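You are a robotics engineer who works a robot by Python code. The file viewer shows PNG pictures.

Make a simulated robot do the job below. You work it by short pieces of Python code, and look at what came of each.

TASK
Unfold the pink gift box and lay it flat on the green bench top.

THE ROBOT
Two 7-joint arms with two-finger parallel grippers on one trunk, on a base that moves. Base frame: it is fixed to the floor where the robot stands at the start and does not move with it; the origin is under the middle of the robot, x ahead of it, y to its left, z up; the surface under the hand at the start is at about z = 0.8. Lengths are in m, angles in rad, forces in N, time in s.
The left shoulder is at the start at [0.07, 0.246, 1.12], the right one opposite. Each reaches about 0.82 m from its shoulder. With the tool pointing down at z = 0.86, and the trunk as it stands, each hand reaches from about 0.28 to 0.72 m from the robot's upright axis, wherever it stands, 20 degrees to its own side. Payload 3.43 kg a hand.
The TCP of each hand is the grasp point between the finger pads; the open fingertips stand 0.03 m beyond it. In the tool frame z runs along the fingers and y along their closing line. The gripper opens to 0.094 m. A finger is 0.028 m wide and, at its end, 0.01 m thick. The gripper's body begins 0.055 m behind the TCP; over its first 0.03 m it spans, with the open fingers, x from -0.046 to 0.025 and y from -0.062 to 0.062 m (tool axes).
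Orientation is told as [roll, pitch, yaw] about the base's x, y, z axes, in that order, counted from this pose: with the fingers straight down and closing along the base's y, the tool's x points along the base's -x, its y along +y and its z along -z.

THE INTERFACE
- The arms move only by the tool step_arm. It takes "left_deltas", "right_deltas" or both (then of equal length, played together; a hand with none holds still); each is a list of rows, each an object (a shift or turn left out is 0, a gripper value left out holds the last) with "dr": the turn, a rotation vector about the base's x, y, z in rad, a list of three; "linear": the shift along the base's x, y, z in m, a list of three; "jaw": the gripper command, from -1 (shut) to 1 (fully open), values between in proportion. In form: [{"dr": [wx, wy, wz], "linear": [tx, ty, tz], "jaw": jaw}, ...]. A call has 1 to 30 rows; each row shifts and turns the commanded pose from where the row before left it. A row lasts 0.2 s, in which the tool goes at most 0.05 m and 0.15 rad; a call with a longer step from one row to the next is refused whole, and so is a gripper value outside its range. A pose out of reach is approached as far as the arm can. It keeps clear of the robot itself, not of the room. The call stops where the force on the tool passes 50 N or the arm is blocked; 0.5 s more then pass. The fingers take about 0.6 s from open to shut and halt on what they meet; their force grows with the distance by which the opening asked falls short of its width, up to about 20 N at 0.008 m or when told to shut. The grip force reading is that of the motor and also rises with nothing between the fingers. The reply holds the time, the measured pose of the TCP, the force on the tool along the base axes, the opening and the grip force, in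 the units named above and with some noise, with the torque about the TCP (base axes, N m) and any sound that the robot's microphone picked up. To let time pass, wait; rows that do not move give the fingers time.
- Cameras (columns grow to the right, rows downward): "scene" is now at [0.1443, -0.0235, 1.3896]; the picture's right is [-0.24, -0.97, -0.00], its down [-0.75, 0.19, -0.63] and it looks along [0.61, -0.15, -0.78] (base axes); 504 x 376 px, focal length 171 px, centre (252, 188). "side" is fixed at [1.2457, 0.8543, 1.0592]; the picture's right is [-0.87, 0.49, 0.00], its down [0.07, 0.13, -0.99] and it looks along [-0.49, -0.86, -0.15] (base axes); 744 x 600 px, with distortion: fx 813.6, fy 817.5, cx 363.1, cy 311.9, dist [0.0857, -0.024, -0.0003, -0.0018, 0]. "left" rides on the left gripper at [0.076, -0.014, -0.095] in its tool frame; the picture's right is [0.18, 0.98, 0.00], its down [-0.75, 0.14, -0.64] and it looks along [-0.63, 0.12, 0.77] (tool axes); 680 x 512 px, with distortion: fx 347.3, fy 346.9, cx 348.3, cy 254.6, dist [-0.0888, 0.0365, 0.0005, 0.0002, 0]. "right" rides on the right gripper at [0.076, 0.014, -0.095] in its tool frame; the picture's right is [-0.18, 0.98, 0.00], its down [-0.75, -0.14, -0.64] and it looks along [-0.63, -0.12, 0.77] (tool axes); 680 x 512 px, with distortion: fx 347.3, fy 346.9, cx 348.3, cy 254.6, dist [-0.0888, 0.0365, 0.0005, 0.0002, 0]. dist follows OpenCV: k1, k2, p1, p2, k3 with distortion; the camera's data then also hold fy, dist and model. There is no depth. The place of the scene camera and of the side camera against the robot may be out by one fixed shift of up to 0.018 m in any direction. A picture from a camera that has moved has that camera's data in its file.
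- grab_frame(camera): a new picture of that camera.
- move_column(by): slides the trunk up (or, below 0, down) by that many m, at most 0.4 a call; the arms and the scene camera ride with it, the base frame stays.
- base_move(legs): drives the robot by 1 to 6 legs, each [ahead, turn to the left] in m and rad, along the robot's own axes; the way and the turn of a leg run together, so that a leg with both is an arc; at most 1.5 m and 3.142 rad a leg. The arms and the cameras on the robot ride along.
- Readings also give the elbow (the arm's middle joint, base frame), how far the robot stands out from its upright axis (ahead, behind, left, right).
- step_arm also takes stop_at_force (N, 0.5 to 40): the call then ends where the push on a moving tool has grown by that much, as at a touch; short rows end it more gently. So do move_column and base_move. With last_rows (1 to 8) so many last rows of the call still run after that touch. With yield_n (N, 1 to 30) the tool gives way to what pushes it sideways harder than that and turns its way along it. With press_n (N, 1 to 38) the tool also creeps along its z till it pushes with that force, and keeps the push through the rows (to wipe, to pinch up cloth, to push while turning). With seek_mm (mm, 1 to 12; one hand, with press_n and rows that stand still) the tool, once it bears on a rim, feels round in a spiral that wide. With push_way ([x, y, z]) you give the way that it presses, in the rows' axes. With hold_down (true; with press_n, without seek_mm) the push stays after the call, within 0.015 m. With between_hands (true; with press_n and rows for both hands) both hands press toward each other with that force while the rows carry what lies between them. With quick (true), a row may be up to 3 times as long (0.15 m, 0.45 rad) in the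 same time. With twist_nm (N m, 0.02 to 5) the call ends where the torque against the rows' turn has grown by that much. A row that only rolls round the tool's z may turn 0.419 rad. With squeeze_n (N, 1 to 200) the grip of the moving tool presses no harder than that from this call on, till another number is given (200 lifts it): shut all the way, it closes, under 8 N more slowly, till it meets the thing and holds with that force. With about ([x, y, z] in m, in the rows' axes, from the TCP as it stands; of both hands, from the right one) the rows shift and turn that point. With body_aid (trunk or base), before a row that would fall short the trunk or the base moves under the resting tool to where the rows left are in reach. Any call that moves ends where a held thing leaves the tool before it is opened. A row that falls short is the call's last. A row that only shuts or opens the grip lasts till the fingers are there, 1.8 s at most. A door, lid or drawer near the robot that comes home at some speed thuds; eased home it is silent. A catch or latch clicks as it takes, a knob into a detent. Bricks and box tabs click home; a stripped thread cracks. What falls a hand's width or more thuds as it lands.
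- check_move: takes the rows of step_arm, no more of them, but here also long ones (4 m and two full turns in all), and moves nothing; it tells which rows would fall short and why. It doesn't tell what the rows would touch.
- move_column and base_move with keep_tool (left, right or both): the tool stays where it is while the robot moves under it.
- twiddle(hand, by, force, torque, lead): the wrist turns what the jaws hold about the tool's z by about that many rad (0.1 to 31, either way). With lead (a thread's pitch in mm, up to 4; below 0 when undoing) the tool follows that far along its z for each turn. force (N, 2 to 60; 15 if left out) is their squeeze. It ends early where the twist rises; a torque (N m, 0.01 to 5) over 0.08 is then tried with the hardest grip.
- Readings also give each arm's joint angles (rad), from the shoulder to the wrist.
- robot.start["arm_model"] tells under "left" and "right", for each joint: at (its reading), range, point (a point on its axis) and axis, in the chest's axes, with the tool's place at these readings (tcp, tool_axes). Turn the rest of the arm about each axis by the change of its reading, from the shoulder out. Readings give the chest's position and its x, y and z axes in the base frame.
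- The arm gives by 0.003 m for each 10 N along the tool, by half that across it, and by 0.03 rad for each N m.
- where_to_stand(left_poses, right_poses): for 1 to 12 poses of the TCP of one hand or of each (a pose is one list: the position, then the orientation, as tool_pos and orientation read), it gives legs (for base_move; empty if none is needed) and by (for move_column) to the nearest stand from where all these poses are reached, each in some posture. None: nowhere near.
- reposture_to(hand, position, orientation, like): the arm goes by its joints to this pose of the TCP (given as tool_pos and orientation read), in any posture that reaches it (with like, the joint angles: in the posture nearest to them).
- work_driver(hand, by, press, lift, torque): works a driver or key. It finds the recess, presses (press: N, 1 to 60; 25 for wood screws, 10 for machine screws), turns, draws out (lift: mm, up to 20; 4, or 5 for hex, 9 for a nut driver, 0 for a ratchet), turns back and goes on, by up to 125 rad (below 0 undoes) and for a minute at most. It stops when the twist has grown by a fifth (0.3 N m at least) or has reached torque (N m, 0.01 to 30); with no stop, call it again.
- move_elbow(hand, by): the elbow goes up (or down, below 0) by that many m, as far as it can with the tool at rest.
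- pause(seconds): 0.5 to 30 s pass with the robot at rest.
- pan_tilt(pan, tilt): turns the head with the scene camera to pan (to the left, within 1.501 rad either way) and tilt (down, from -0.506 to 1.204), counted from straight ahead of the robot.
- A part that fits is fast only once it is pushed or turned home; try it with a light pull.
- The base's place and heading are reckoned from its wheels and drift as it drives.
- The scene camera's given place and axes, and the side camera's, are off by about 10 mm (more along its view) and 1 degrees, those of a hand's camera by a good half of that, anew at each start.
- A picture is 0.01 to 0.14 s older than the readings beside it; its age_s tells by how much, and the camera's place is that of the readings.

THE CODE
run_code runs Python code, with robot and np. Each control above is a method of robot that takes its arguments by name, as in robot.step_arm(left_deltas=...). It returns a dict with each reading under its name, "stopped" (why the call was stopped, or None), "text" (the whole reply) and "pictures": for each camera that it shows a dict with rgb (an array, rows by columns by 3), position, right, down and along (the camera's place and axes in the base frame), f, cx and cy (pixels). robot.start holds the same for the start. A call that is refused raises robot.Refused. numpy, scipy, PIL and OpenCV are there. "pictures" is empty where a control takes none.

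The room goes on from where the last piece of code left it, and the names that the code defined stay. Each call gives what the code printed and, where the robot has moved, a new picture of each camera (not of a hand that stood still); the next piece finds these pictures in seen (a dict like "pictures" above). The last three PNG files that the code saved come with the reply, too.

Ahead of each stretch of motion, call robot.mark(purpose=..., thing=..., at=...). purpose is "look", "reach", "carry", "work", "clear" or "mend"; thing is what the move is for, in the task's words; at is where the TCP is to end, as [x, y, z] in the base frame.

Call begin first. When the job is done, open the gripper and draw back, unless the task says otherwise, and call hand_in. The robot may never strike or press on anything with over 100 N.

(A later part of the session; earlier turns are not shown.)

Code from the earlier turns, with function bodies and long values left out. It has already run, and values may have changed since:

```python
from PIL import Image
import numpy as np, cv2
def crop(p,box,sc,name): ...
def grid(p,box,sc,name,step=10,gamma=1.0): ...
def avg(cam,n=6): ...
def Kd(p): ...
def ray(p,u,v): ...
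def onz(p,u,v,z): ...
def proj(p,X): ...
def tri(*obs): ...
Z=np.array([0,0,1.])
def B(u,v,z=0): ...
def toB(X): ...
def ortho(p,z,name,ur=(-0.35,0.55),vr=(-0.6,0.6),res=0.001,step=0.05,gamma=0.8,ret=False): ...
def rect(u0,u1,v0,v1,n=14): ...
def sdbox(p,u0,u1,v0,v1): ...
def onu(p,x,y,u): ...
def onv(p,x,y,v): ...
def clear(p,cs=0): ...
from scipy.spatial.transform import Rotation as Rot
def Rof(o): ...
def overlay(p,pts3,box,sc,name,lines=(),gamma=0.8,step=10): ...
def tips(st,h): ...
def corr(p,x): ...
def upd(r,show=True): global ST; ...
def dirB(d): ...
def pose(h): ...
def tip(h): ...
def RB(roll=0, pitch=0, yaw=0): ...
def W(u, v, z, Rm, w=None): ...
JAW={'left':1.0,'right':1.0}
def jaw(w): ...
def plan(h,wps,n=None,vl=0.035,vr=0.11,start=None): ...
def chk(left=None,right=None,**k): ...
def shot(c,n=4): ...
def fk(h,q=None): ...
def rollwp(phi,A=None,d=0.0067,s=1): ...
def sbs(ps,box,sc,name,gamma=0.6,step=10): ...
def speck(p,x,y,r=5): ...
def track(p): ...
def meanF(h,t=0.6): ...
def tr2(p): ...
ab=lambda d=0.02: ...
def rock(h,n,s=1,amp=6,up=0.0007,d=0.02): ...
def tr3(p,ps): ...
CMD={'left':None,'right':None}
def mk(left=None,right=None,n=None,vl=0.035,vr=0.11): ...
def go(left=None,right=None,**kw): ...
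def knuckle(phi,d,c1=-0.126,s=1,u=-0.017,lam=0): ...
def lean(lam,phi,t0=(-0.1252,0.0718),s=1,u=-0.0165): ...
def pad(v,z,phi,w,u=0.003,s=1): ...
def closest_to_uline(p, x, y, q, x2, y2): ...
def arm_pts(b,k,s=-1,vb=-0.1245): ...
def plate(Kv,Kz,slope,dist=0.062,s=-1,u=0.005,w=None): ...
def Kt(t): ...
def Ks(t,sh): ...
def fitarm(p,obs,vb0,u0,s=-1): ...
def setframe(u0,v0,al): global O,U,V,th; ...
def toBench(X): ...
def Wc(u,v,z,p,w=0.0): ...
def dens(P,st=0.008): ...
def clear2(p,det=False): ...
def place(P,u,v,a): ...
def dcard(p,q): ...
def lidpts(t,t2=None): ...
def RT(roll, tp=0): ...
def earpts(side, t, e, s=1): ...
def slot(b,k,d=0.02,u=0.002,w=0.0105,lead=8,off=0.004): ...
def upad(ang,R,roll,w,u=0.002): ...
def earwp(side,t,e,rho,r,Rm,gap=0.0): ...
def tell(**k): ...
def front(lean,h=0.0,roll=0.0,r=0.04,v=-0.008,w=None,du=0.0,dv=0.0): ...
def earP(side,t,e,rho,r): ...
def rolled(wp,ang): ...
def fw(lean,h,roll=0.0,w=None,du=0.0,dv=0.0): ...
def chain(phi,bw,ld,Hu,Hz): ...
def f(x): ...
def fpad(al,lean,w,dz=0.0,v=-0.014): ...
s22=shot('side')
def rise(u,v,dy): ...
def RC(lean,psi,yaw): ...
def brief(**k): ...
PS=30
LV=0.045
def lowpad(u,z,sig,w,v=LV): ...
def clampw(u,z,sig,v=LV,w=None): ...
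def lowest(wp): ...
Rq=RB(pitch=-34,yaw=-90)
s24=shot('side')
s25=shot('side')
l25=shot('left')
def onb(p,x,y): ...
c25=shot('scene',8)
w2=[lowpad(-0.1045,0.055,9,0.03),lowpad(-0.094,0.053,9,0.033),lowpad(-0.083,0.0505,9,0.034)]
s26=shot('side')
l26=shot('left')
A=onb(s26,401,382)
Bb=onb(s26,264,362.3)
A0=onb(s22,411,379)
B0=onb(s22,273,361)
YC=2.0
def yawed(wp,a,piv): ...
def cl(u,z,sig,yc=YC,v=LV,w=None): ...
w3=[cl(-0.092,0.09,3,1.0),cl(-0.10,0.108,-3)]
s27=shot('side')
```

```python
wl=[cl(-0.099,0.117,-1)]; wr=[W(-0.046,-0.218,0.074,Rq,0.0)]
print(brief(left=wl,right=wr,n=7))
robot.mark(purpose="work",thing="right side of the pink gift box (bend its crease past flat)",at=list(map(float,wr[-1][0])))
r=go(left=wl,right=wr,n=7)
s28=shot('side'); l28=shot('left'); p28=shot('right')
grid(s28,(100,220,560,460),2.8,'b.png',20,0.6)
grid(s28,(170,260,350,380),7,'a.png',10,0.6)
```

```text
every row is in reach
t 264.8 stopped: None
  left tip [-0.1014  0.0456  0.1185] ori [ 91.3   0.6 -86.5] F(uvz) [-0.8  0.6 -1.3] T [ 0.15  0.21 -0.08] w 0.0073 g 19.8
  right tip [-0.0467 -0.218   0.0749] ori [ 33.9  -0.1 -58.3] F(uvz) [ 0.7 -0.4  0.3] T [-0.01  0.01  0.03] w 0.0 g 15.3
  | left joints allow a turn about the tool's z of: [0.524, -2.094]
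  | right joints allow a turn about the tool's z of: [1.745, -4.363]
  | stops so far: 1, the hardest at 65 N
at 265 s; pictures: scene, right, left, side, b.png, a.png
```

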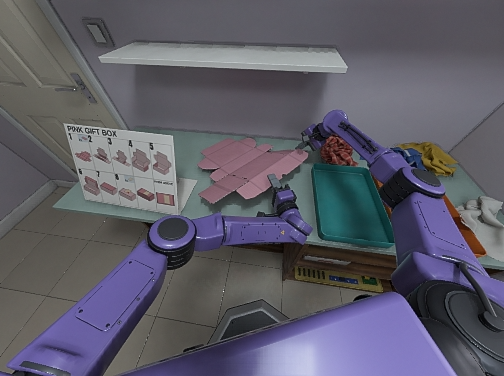

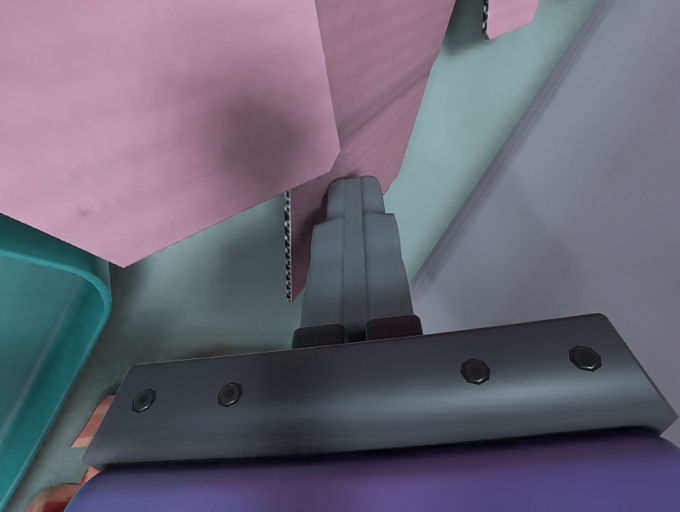

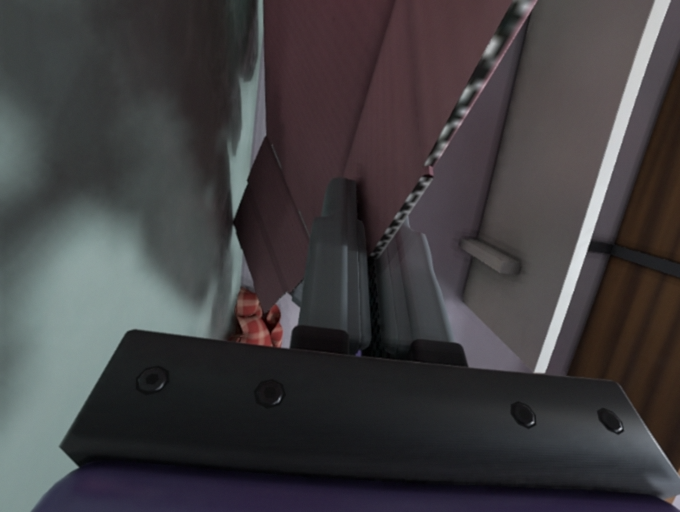

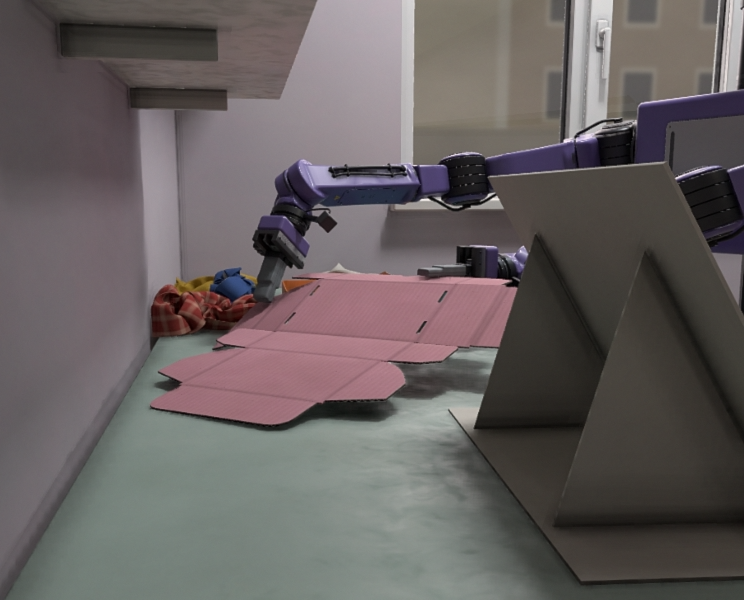

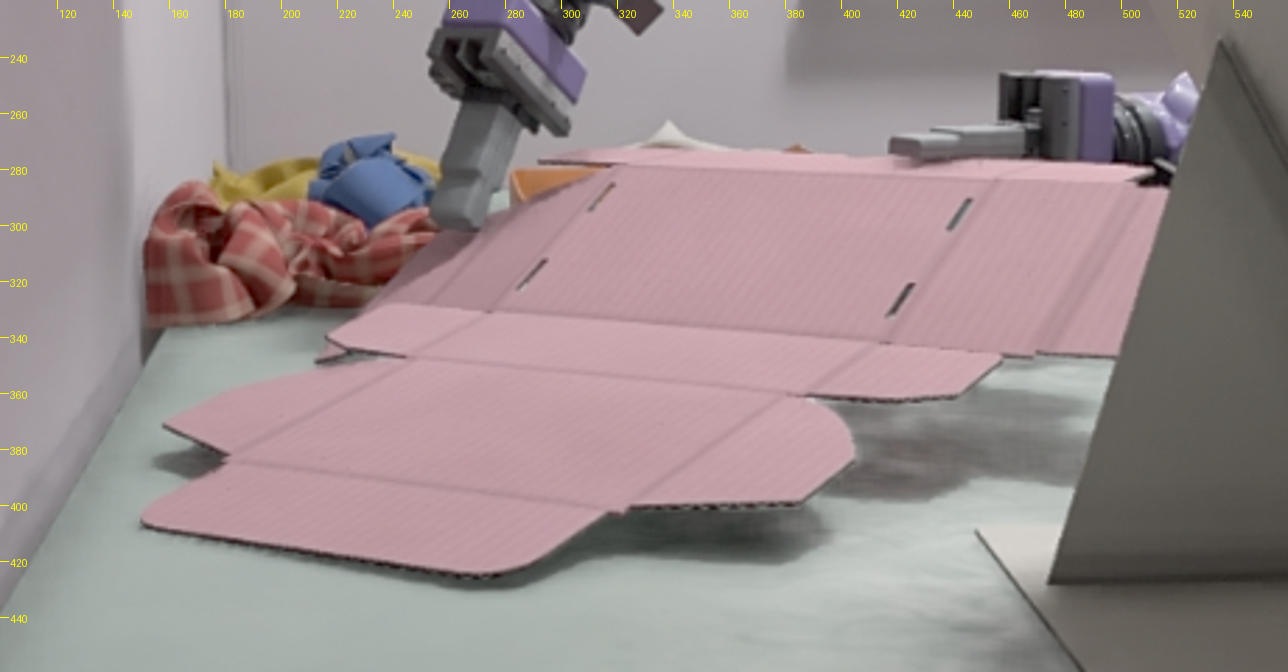

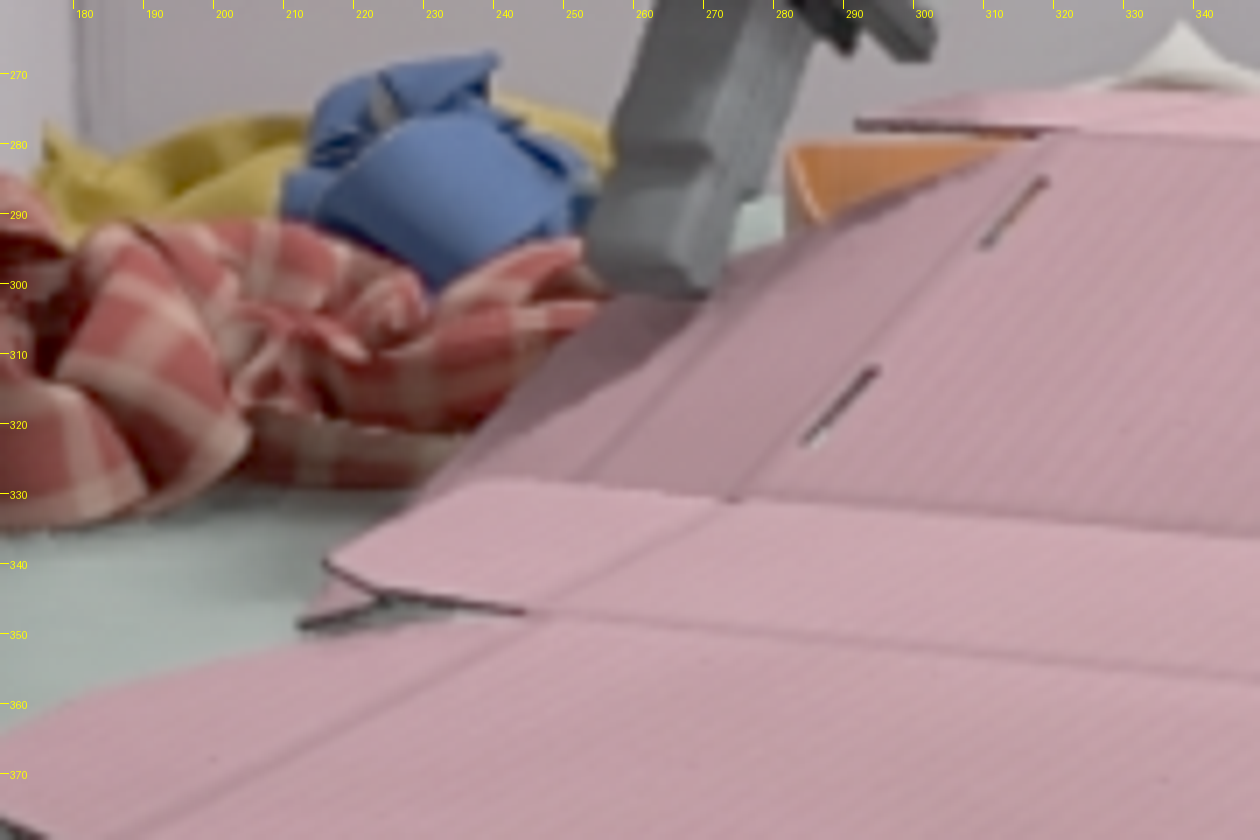

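```python
def uppad(u,z,lean,w,v=LV,psi=PS):
    l=np.radians(lean); return yawed(W(u-np.cos(l)*w/2,v,z-np.sin(l)*w/2,RC(lean,psi,-90),w),YC,B(u,v,z))
wl=[cl(-0.101,0.092,7),cl(-0.102,0.068,17,w=0.0),cl(-0.103,0.064,21,w=0.011),uppad(-0.105,0.057,56,0.022),uppad(-0.108,0.044,39,0.036),uppad(-0.110,0.031,19,0.047),uppad(-0.111,0.018,4,0.053)]
wr=[W(-0.04,-0.222,0.118,Rq,0.0),W(-0.10,-0.215,0.15,RB(pitch=-30,yaw=-90),0.04),W(-0.20,-0.16,0.19,RB(pitch=-20,yaw=-90),0.09)]
print([lowest(w) for w in wl])
print(brief(left=wl,right=wr,n=22))
for a,b,_ in wr: print('right wrist bench',toBench(a-0.19*b[:,2]).round(3),'tip',toBench(a+0.03*b[:,2]).round(3))
rows=plan('left',wl,22,start=CMD['left']); print([round((x['jaw']+1)*0.047,4) for x in rows])
```

```text
[(np.float64(0.0777), np.float64(0.0379)), (np.float64(0.053), np.float64(0.0266)), (np.float64(0.047), np.float64(0.028)), (np.float64(0.0266), np.float64(0.0307)), (np.float64(0.0096), np.float64(0.0411)), (np.float64(0.0058), np.float64(0.0609)), (np.float64(0.0066), np.float64(0.0728))]
every row is in reach
right wrist bench [ 0.17  -0.378  0.3  ] tip [ 0.244 -0.28   0.118]
right wrist bench [ 0.136 -0.411  0.341] tip [ 0.202 -0.323  0.15 ]
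right wrist bench [ 0.053 -0.43   0.397] tip [ 0.098 -0.37   0.19 ]
[0.0, 0.0, 0.0, 0.0, 0.0, 0.006, 0.0132, 0.0171, 0.021, 0.025, 0.029, 0.033, 0.0366, 0.0392, 0.0417, 0.0441, 0.0464, 0.0482, 0.0496, 0.0509, 0.052, 0.053]
at 265 s; pictures: scene, side
```

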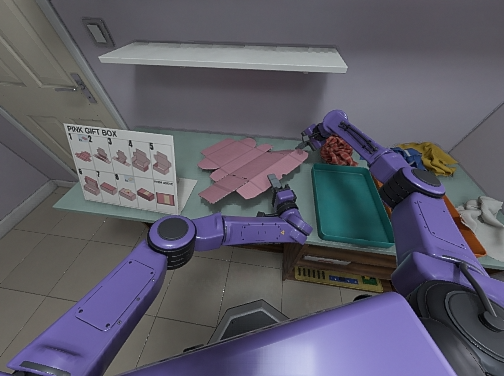

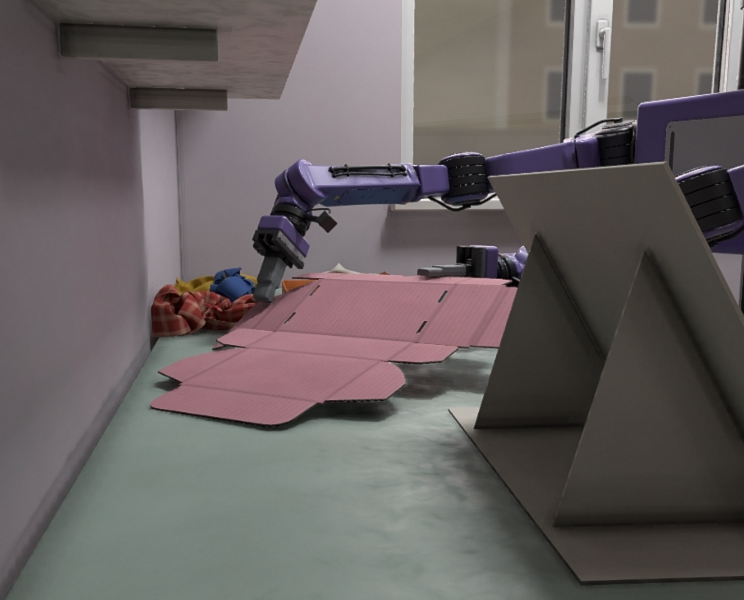

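```python
wr=[W(-0.042,-0.222,0.112,Rq,0.0),W(-0.10,-0.215,0.13,RB(pitch=-32,yaw=-90),0.04),W(-0.22,-0.17,0.17,RB(pitch=-22,yaw=-90),0.09)]
print(brief(left=wl,right=wr,n=22))
robot.mark(purpose="carry",thing="pink gift box (lay it flat on the bench top)",at=list(map(float,wl[-1][0])))
r=go(left=wl,right=wr,n=22)
s29=shot('side'); l29=shot('left')
grid(s29,(100,250,560,460),2.8,'b.png',20,0.6)
```

```text
every row is in reach
t 270.1 stopped: None
  left tip [-0.1386  0.0446  0.0173] ori [  4.5 -29.7 -58.6] F(uvz) [0.7 0.2 0. ] T [ 0.02 -0.01  0.  ] w 0.0531 g 0.0
  right tip [-0.2193 -0.1692  0.1701] ori [ 21.9  -0.1 -58.6] F(uvz) [ 0.3 -0.7 -0.4] T [-0.02  0.01 -0.01] w 0.0897 g 0.1
  | left joints allow a turn about the tool's z of: [3.665, -2.443]
  | right joints allow a turn about the tool's z of: [1.222, -4.712]
  | stops so far: 1, the hardest at 65 N
at 270 s; pictures: scene, right, left, side, b.png
```

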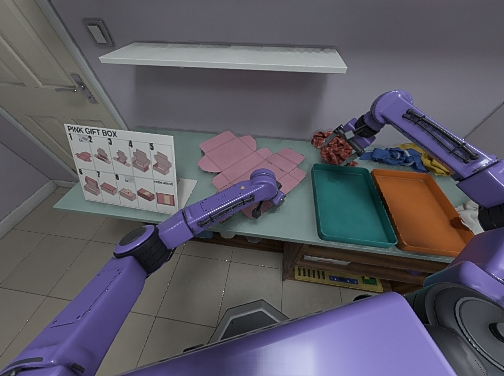

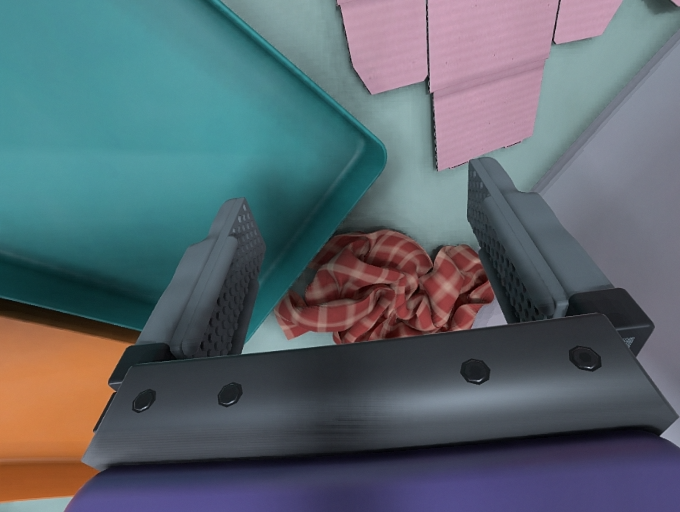

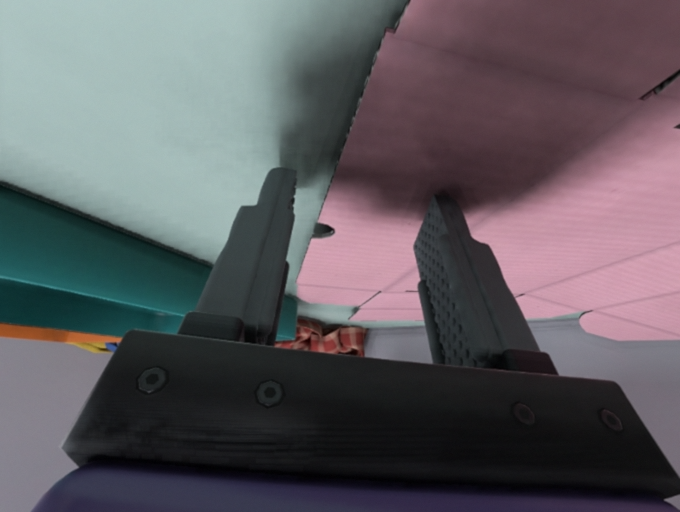

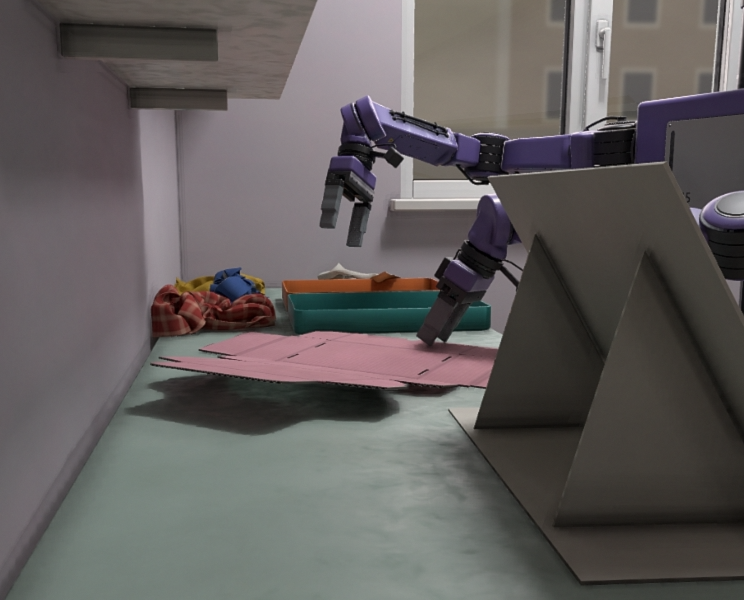

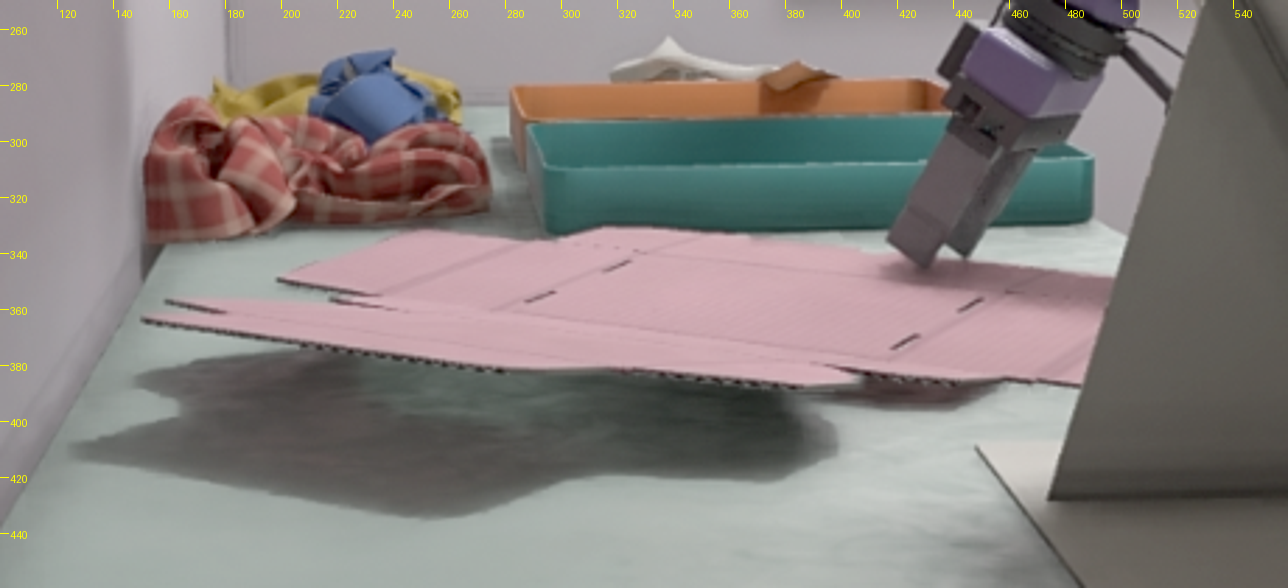

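```python
Rh=RB(roll=-15,pitch=-30,yaw=-90)
wr=[W(-0.08,-0.135,0.11,RB(roll=-7,pitch=-27,yaw=-90),0.03),W(0.06,-0.095,0.055,Rh,0.0),W(0.103,-0.09,0.032,Rh,0.0),W(0.106,-0.09,0.008,Rh,0.0)]
print(brief(right=wr,n=16),[lowest(w) for w in wr])
for a,b,_ in wr: print('right wrist bench',toBench(a-0.19*b[:,2]).round(3))
```

```text
every row is in reach [(np.float64(0.097), np.float64(0.1542)), (np.float64(0.0449), np.float64(0.0897)), (np.float64(0.0219), np.float64(0.0667)), (np.float64(-0.0021), np.float64(0.0427))]
right wrist bench [ 0.071 -0.325  0.305]
right wrist bench [ 0.097 -0.182  0.239]
right wrist bench [ 0.119 -0.144  0.216]
right wrist bench [ 0.121 -0.142  0.192]
at 270 s; pictures: scene, side
```

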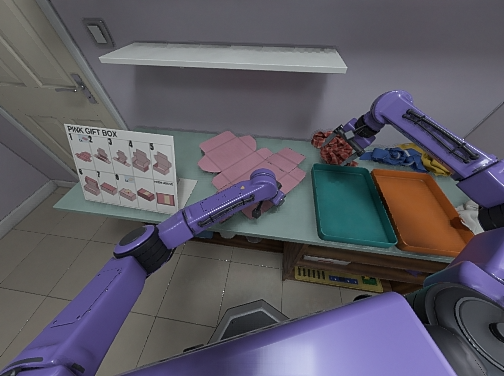

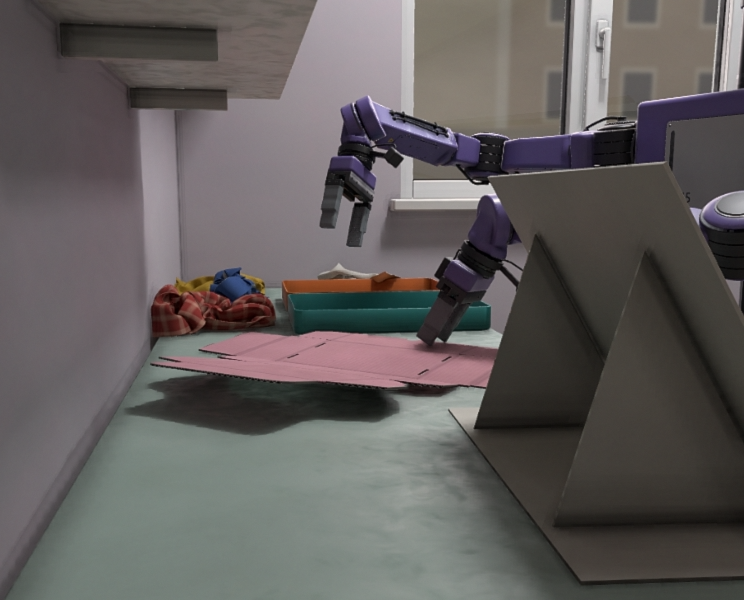

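```python
wr[-1]=W(0.106,-0.09,0.0087,Rh,0.0)
wl=[uppad(-0.111,0.0155,3,0.053)]
robot.mark(purpose="work",thing="back wall and lid of the pink gift box (press them flat)",at=list(map(float,wr[-1][0])))
r=go(left=wl,right=wr,n=16)
s30=shot('side')
grid(s30,(100,250,560,460),2.8,'b.png',20,0.6)
```

```text
t 274.1 stopped: None
  left tip [-0.1408  0.0457  0.0165] ori [  3.9 -29.8 -58.1] F(uvz) [-0.  -0.2  0.9] T [ 0.04 -0.    0.  ] w 0.053 g 0.0
  right tip [ 0.104  -0.0893  0.0099] ori [ 30.1 -15.3 -58.6] F(uvz) [-0.6 -0.4  5.1] T [ 0.04 -0.01  0.01] w 0.0001 g 13.8
  | left joints allow a turn about the tool's z of: [2.967, -2.443]
  | right joints allow a turn about the tool's z of: [1.396, -4.538]
  | stops so far: 1, the hardest at 65 N
at 274 s; pictures: scene, right, side, b.png
```

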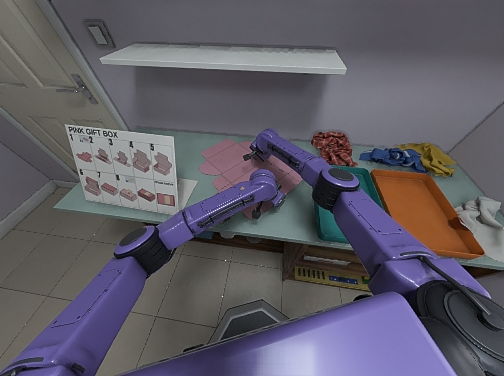

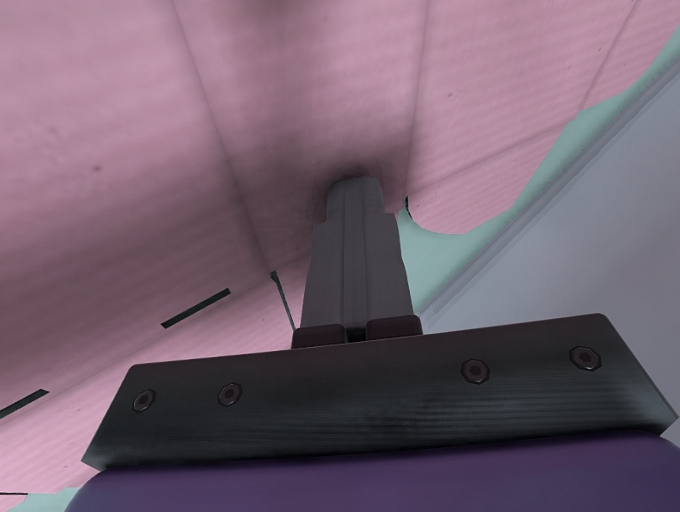

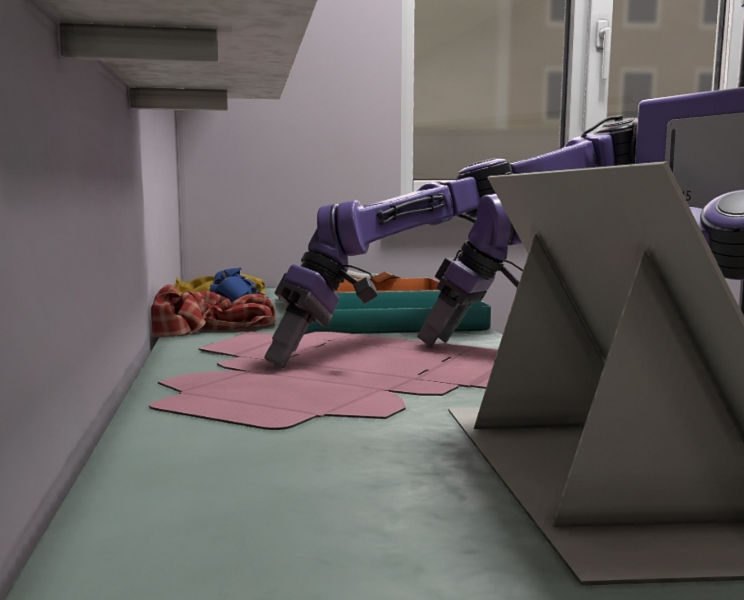

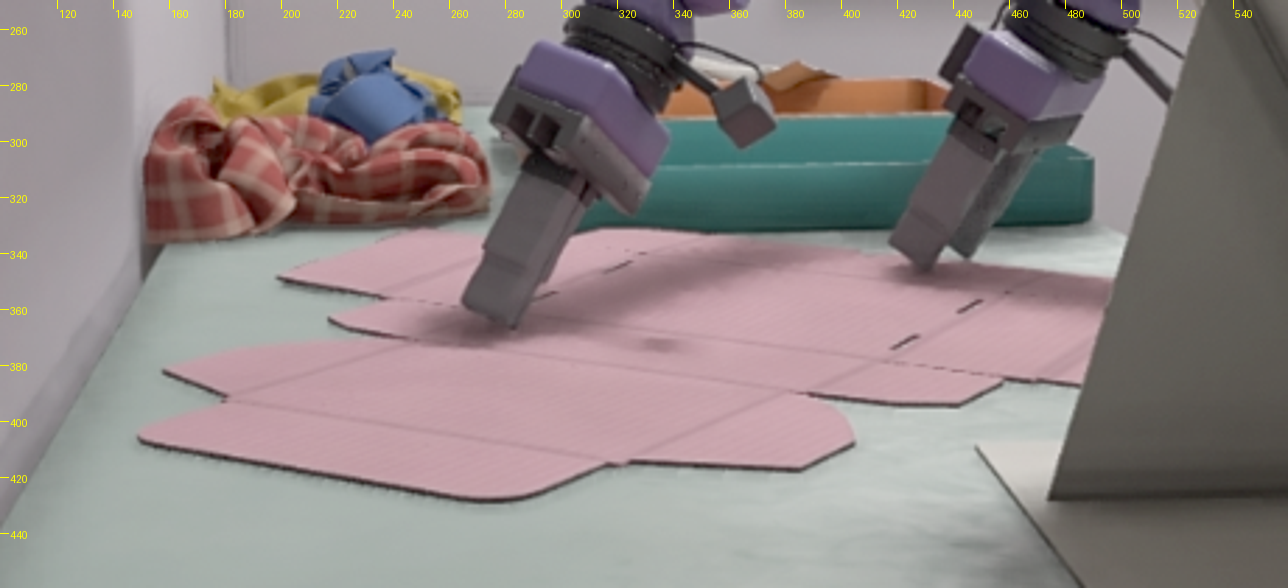

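```python
wl1=[uppad(-0.111,0.034,3,0.056)]; wr1=[W(0.103,-0.09,0.022,Rh,0.0)]
wl=[W(-0.15,0.07,0.08,RC(5,28,-88),0.075),W(-0.19,0.16,0.17,RC(8,22,-80),0.094)]
wr=[W(0.07,-0.098,0.06,Rh,0.02),W(-0.06,-0.14,0.125,RB(roll=-7,pitch=-27,yaw=-90),0.07),W(-0.17,-0.16,0.17,RB(pitch=-22,yaw=-90),0.094)]
a=mk(wl1,wr1,4); 
sl,sr=CMD['left'],CMD['right']; jl,jr=JAW['left'],JAW['right']
CMD['left']=wl1[0][:2]; CMD['right']=wr1[0][:2]; JAW['left']=jaw(0.056); b=mk(wl,wr,13); CMD['left'],CMD['right']=sl,sr; JAW['left']=jl
rows={k:a[k]+b[k] for k in a}
c=robot.check_move(**rows); print(c['text'] if isinstance(c,dict) else c)
robot.mark(purpose="clear",thing="pink gift box",at=list(map(float,wr[-1][0])))
r=upd(robot.step_arm(**rows)); CMD['left']=CMD['right']=None; JAW['left']=JAW['right']=1
s31=shot('side',6); c31=shot('scene',8)
grid(s31,(100,250,560,460),2.8,'a.png',20,0.6)
grid(c31,(170,100,340,240),7,'b.png',10,0.8)
```

```text
every row is in reach
t 278.0 stopped: None
  left tip [-0.1928  0.1617  0.1711] ori [  4.9 -22.7 -50.9] F(uvz) [-0.3  0.3  0.1] T [-0.02  0.03  0.03] w 0.0941 g 0.0
  right tip [-0.1692 -0.1578  0.172 ] ori [ 22.2  -0.1 -58.3] F(uvz) [ 0.7 -0.3  0.1] T [ 0.01 -0.04  0.  ] w 0.0937 g 0.2
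  | left joints allow a turn about the tool's z of: [4.538, -1.571]
  | right joints allow a turn about the tool's z of: [1.222, -4.887]
  | stops so far: 1, the hardest at 65 N
at 278 s; pictures: scene, right, left, side, a.png, b.png
```

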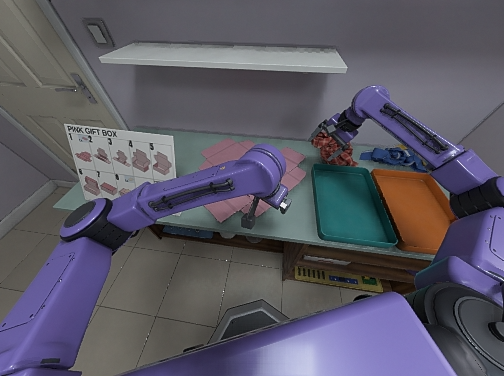

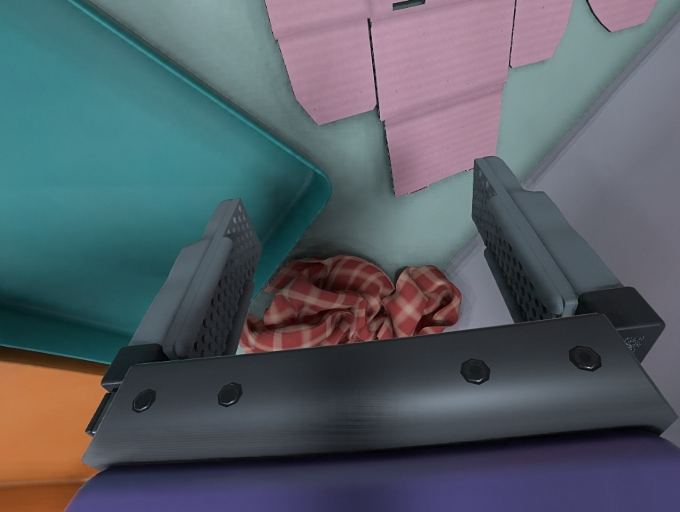

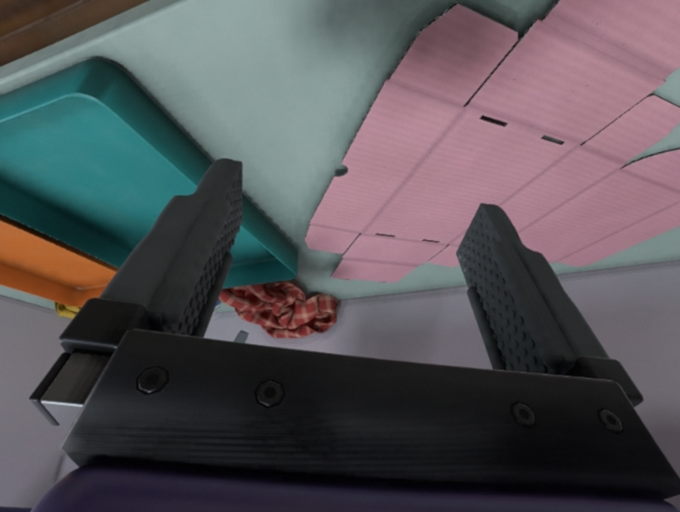

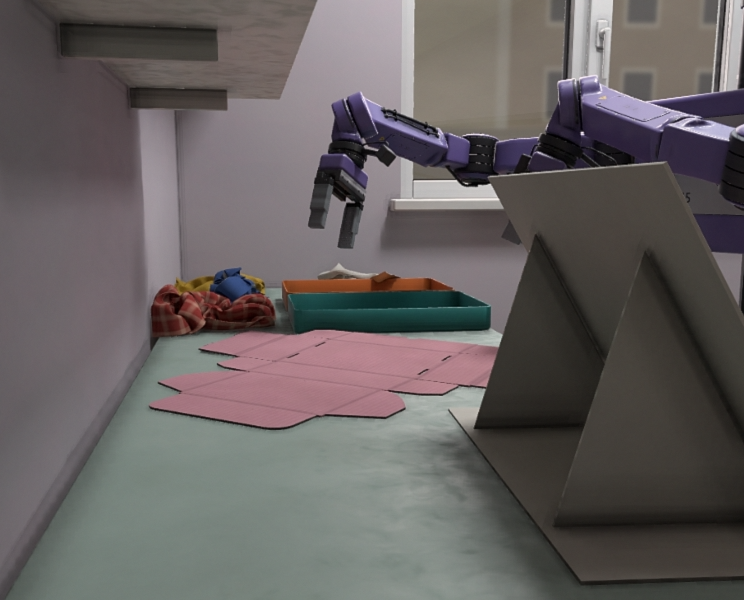

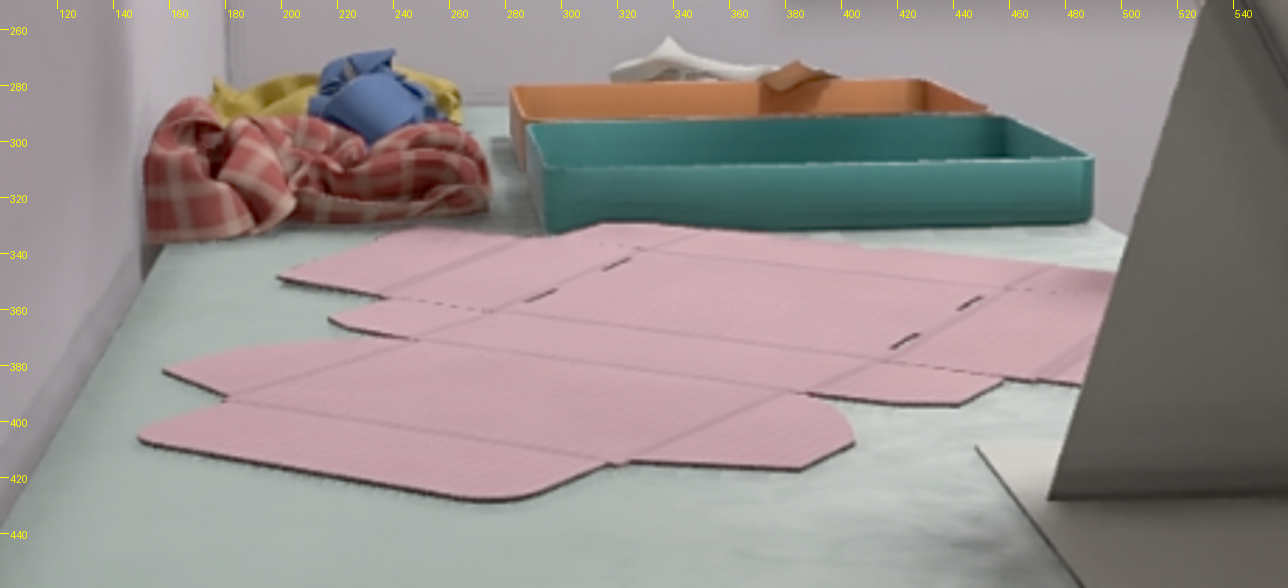

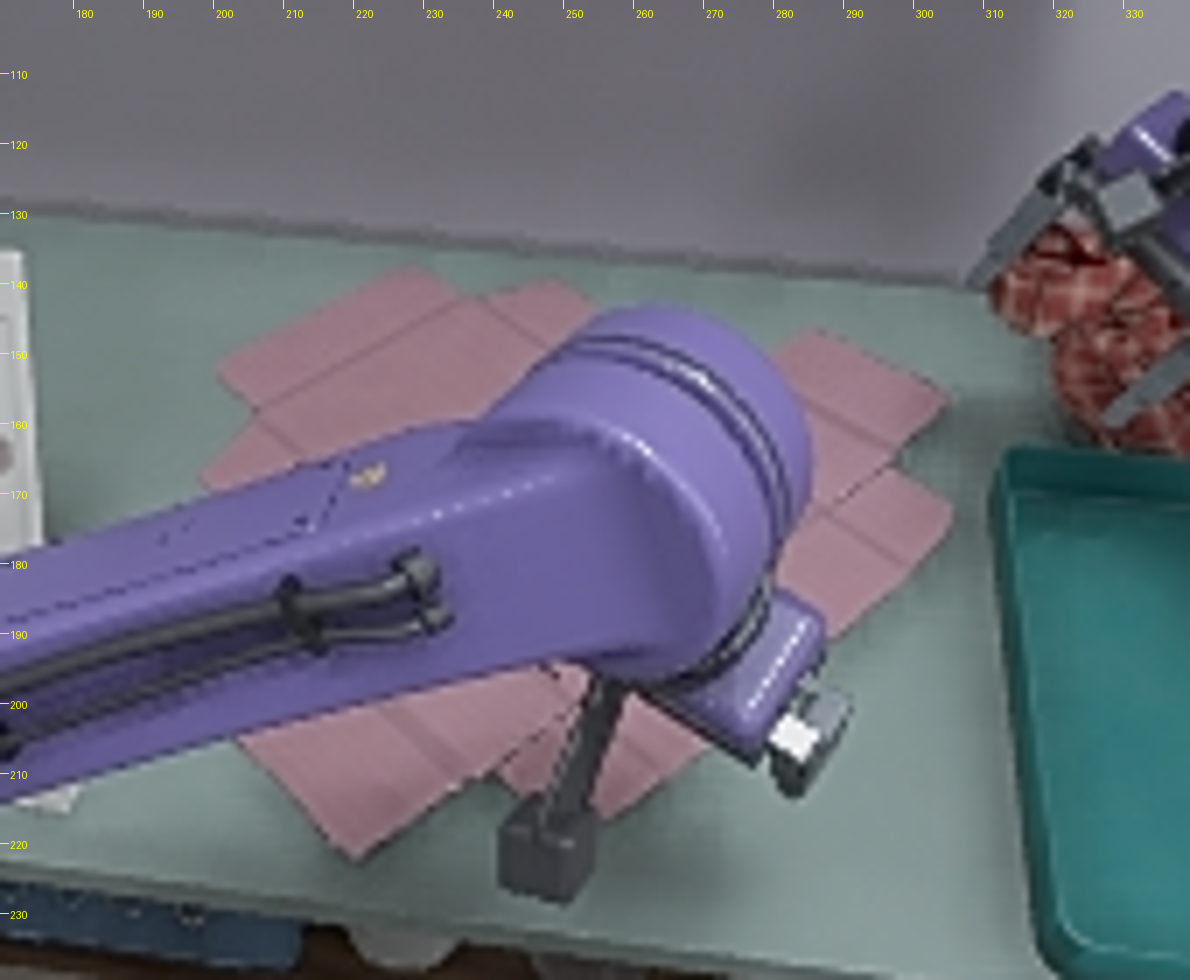

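```python
r=upd(robot.pause(seconds=5),False)
s32=shot('side',6)
d=np.abs(s32['rgb'].astype(float)-s31['rgb'].astype(float)).mean(2)[320:440,130:500]; print('change over the blank: max',d.max(),'mean',d.mean().round(2))
s0=robot.start['pictures']['side']
im=Image.new('RGB',(1488,600)); im.paste(Image.fromarray(np.asarray(s0['rgb']).astype(np.uint8)),(0,0)); im.paste(Image.fromarray(s32['rgb']),(744,0)); im.save('a.png')
grid(s32,(180,300,520,440),4,'b.png',10,0.6)
for nm,u,v,dy in (('right tip front',-0.069,-0.27,337.5-330.5),('floor front right',-0.075,-0.116,345.8-338),('front wall right',-0.15,-0.114,338.5-331),('floor front left',-0.075,0.116,360-352.5),('front wall left',-0.15,0.114,351.5-343.5)): print(nm,rise(u,v,dy))
print('left tip corner, bench',toBench(onz(c31,220.5,222.5,0.812)).round(3),'bench edge there',toBench(onz(c31,219.5,229.5,0.8)).round(3))
```

```text
change over the blank: max 4.0 mean 0.37
right tip front 0.0121
floor front right 0.0129
front wall right 0.013
floor front left 0.0114
front wall left 0.0128
left tip corner, bench [-0.157 -0.008  0.012] bench edge there [-0.179 -0.008  0.   ]
at 283 s; pictures: scene, side, a.png, b.png
```

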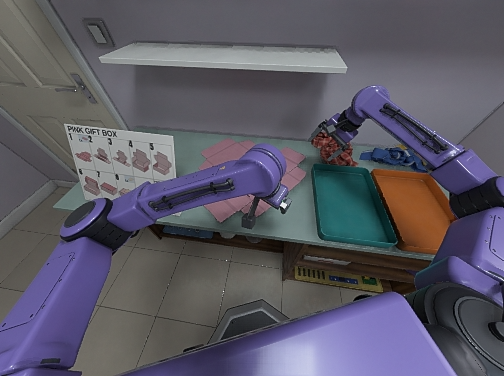

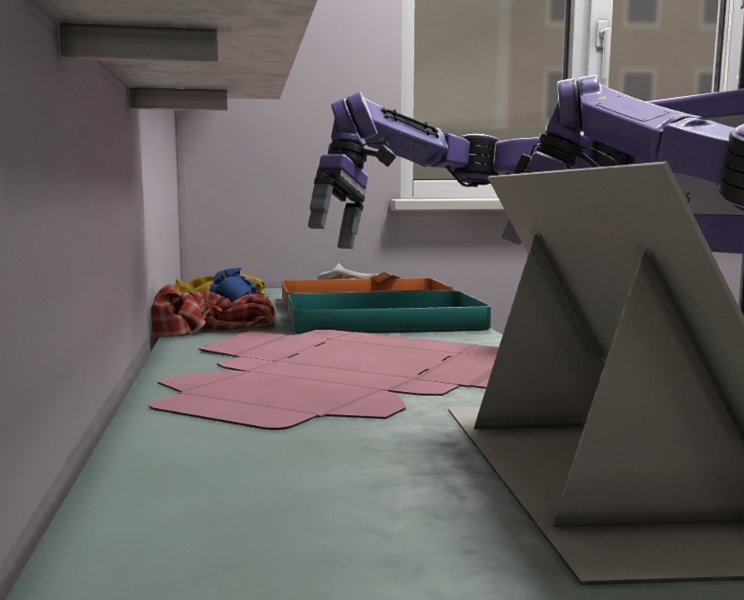

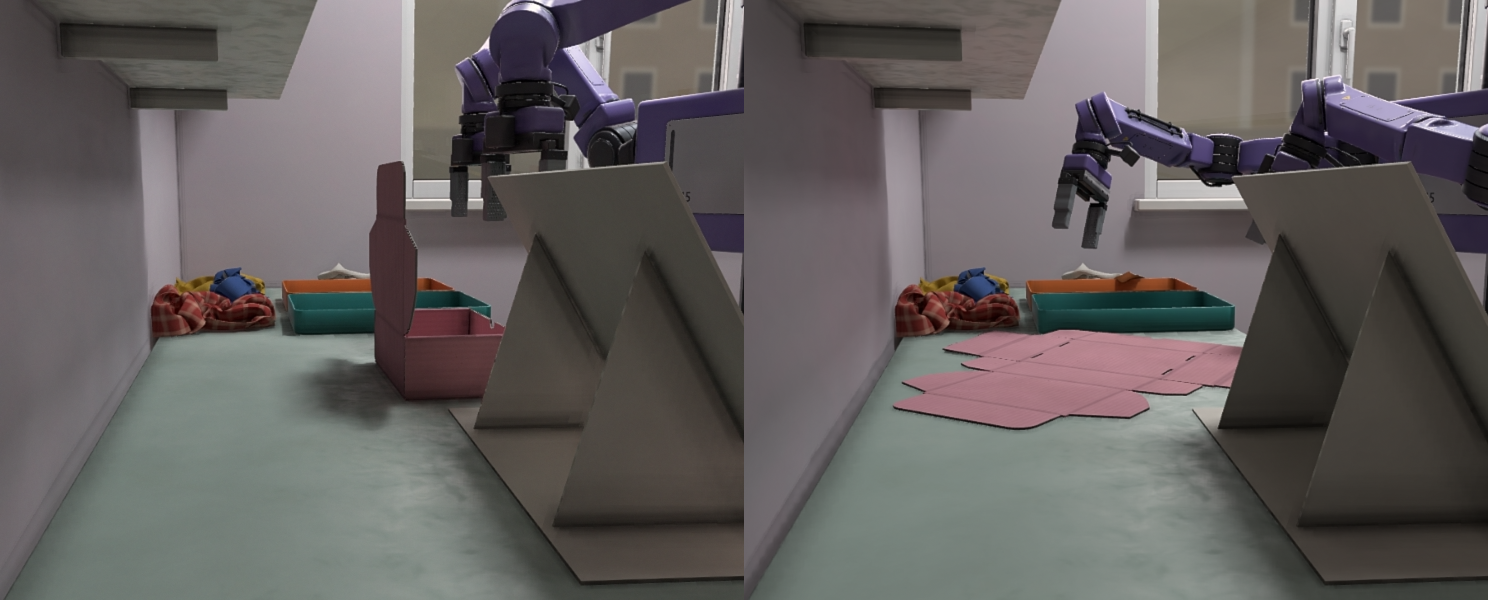

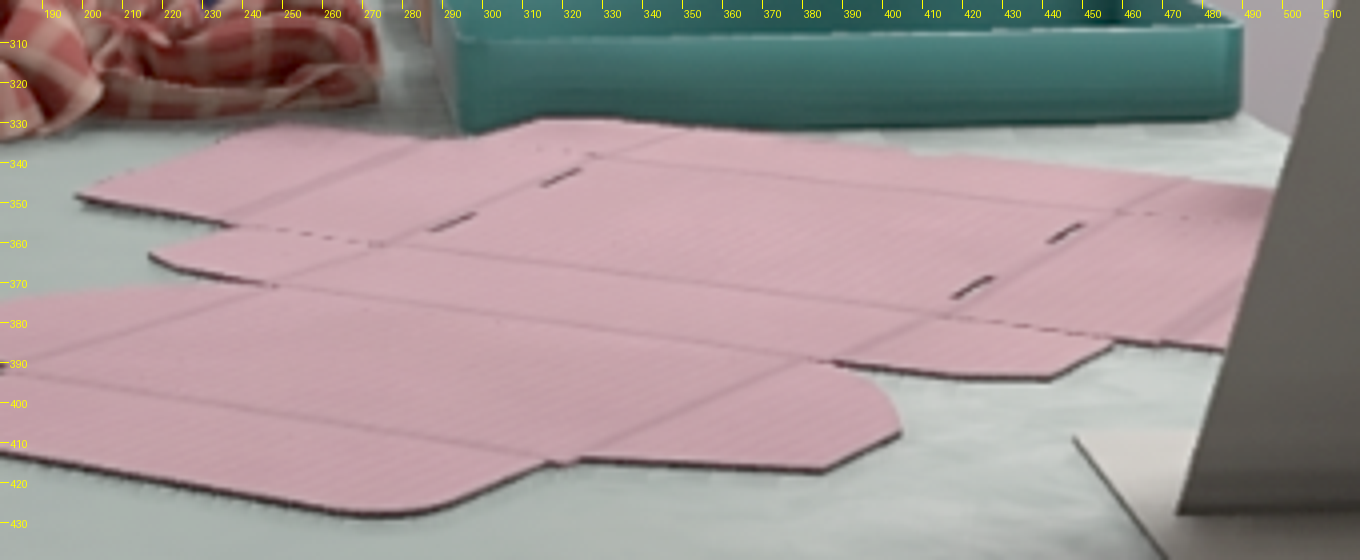

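Request:
hand_in()

```text
Handed in.
```

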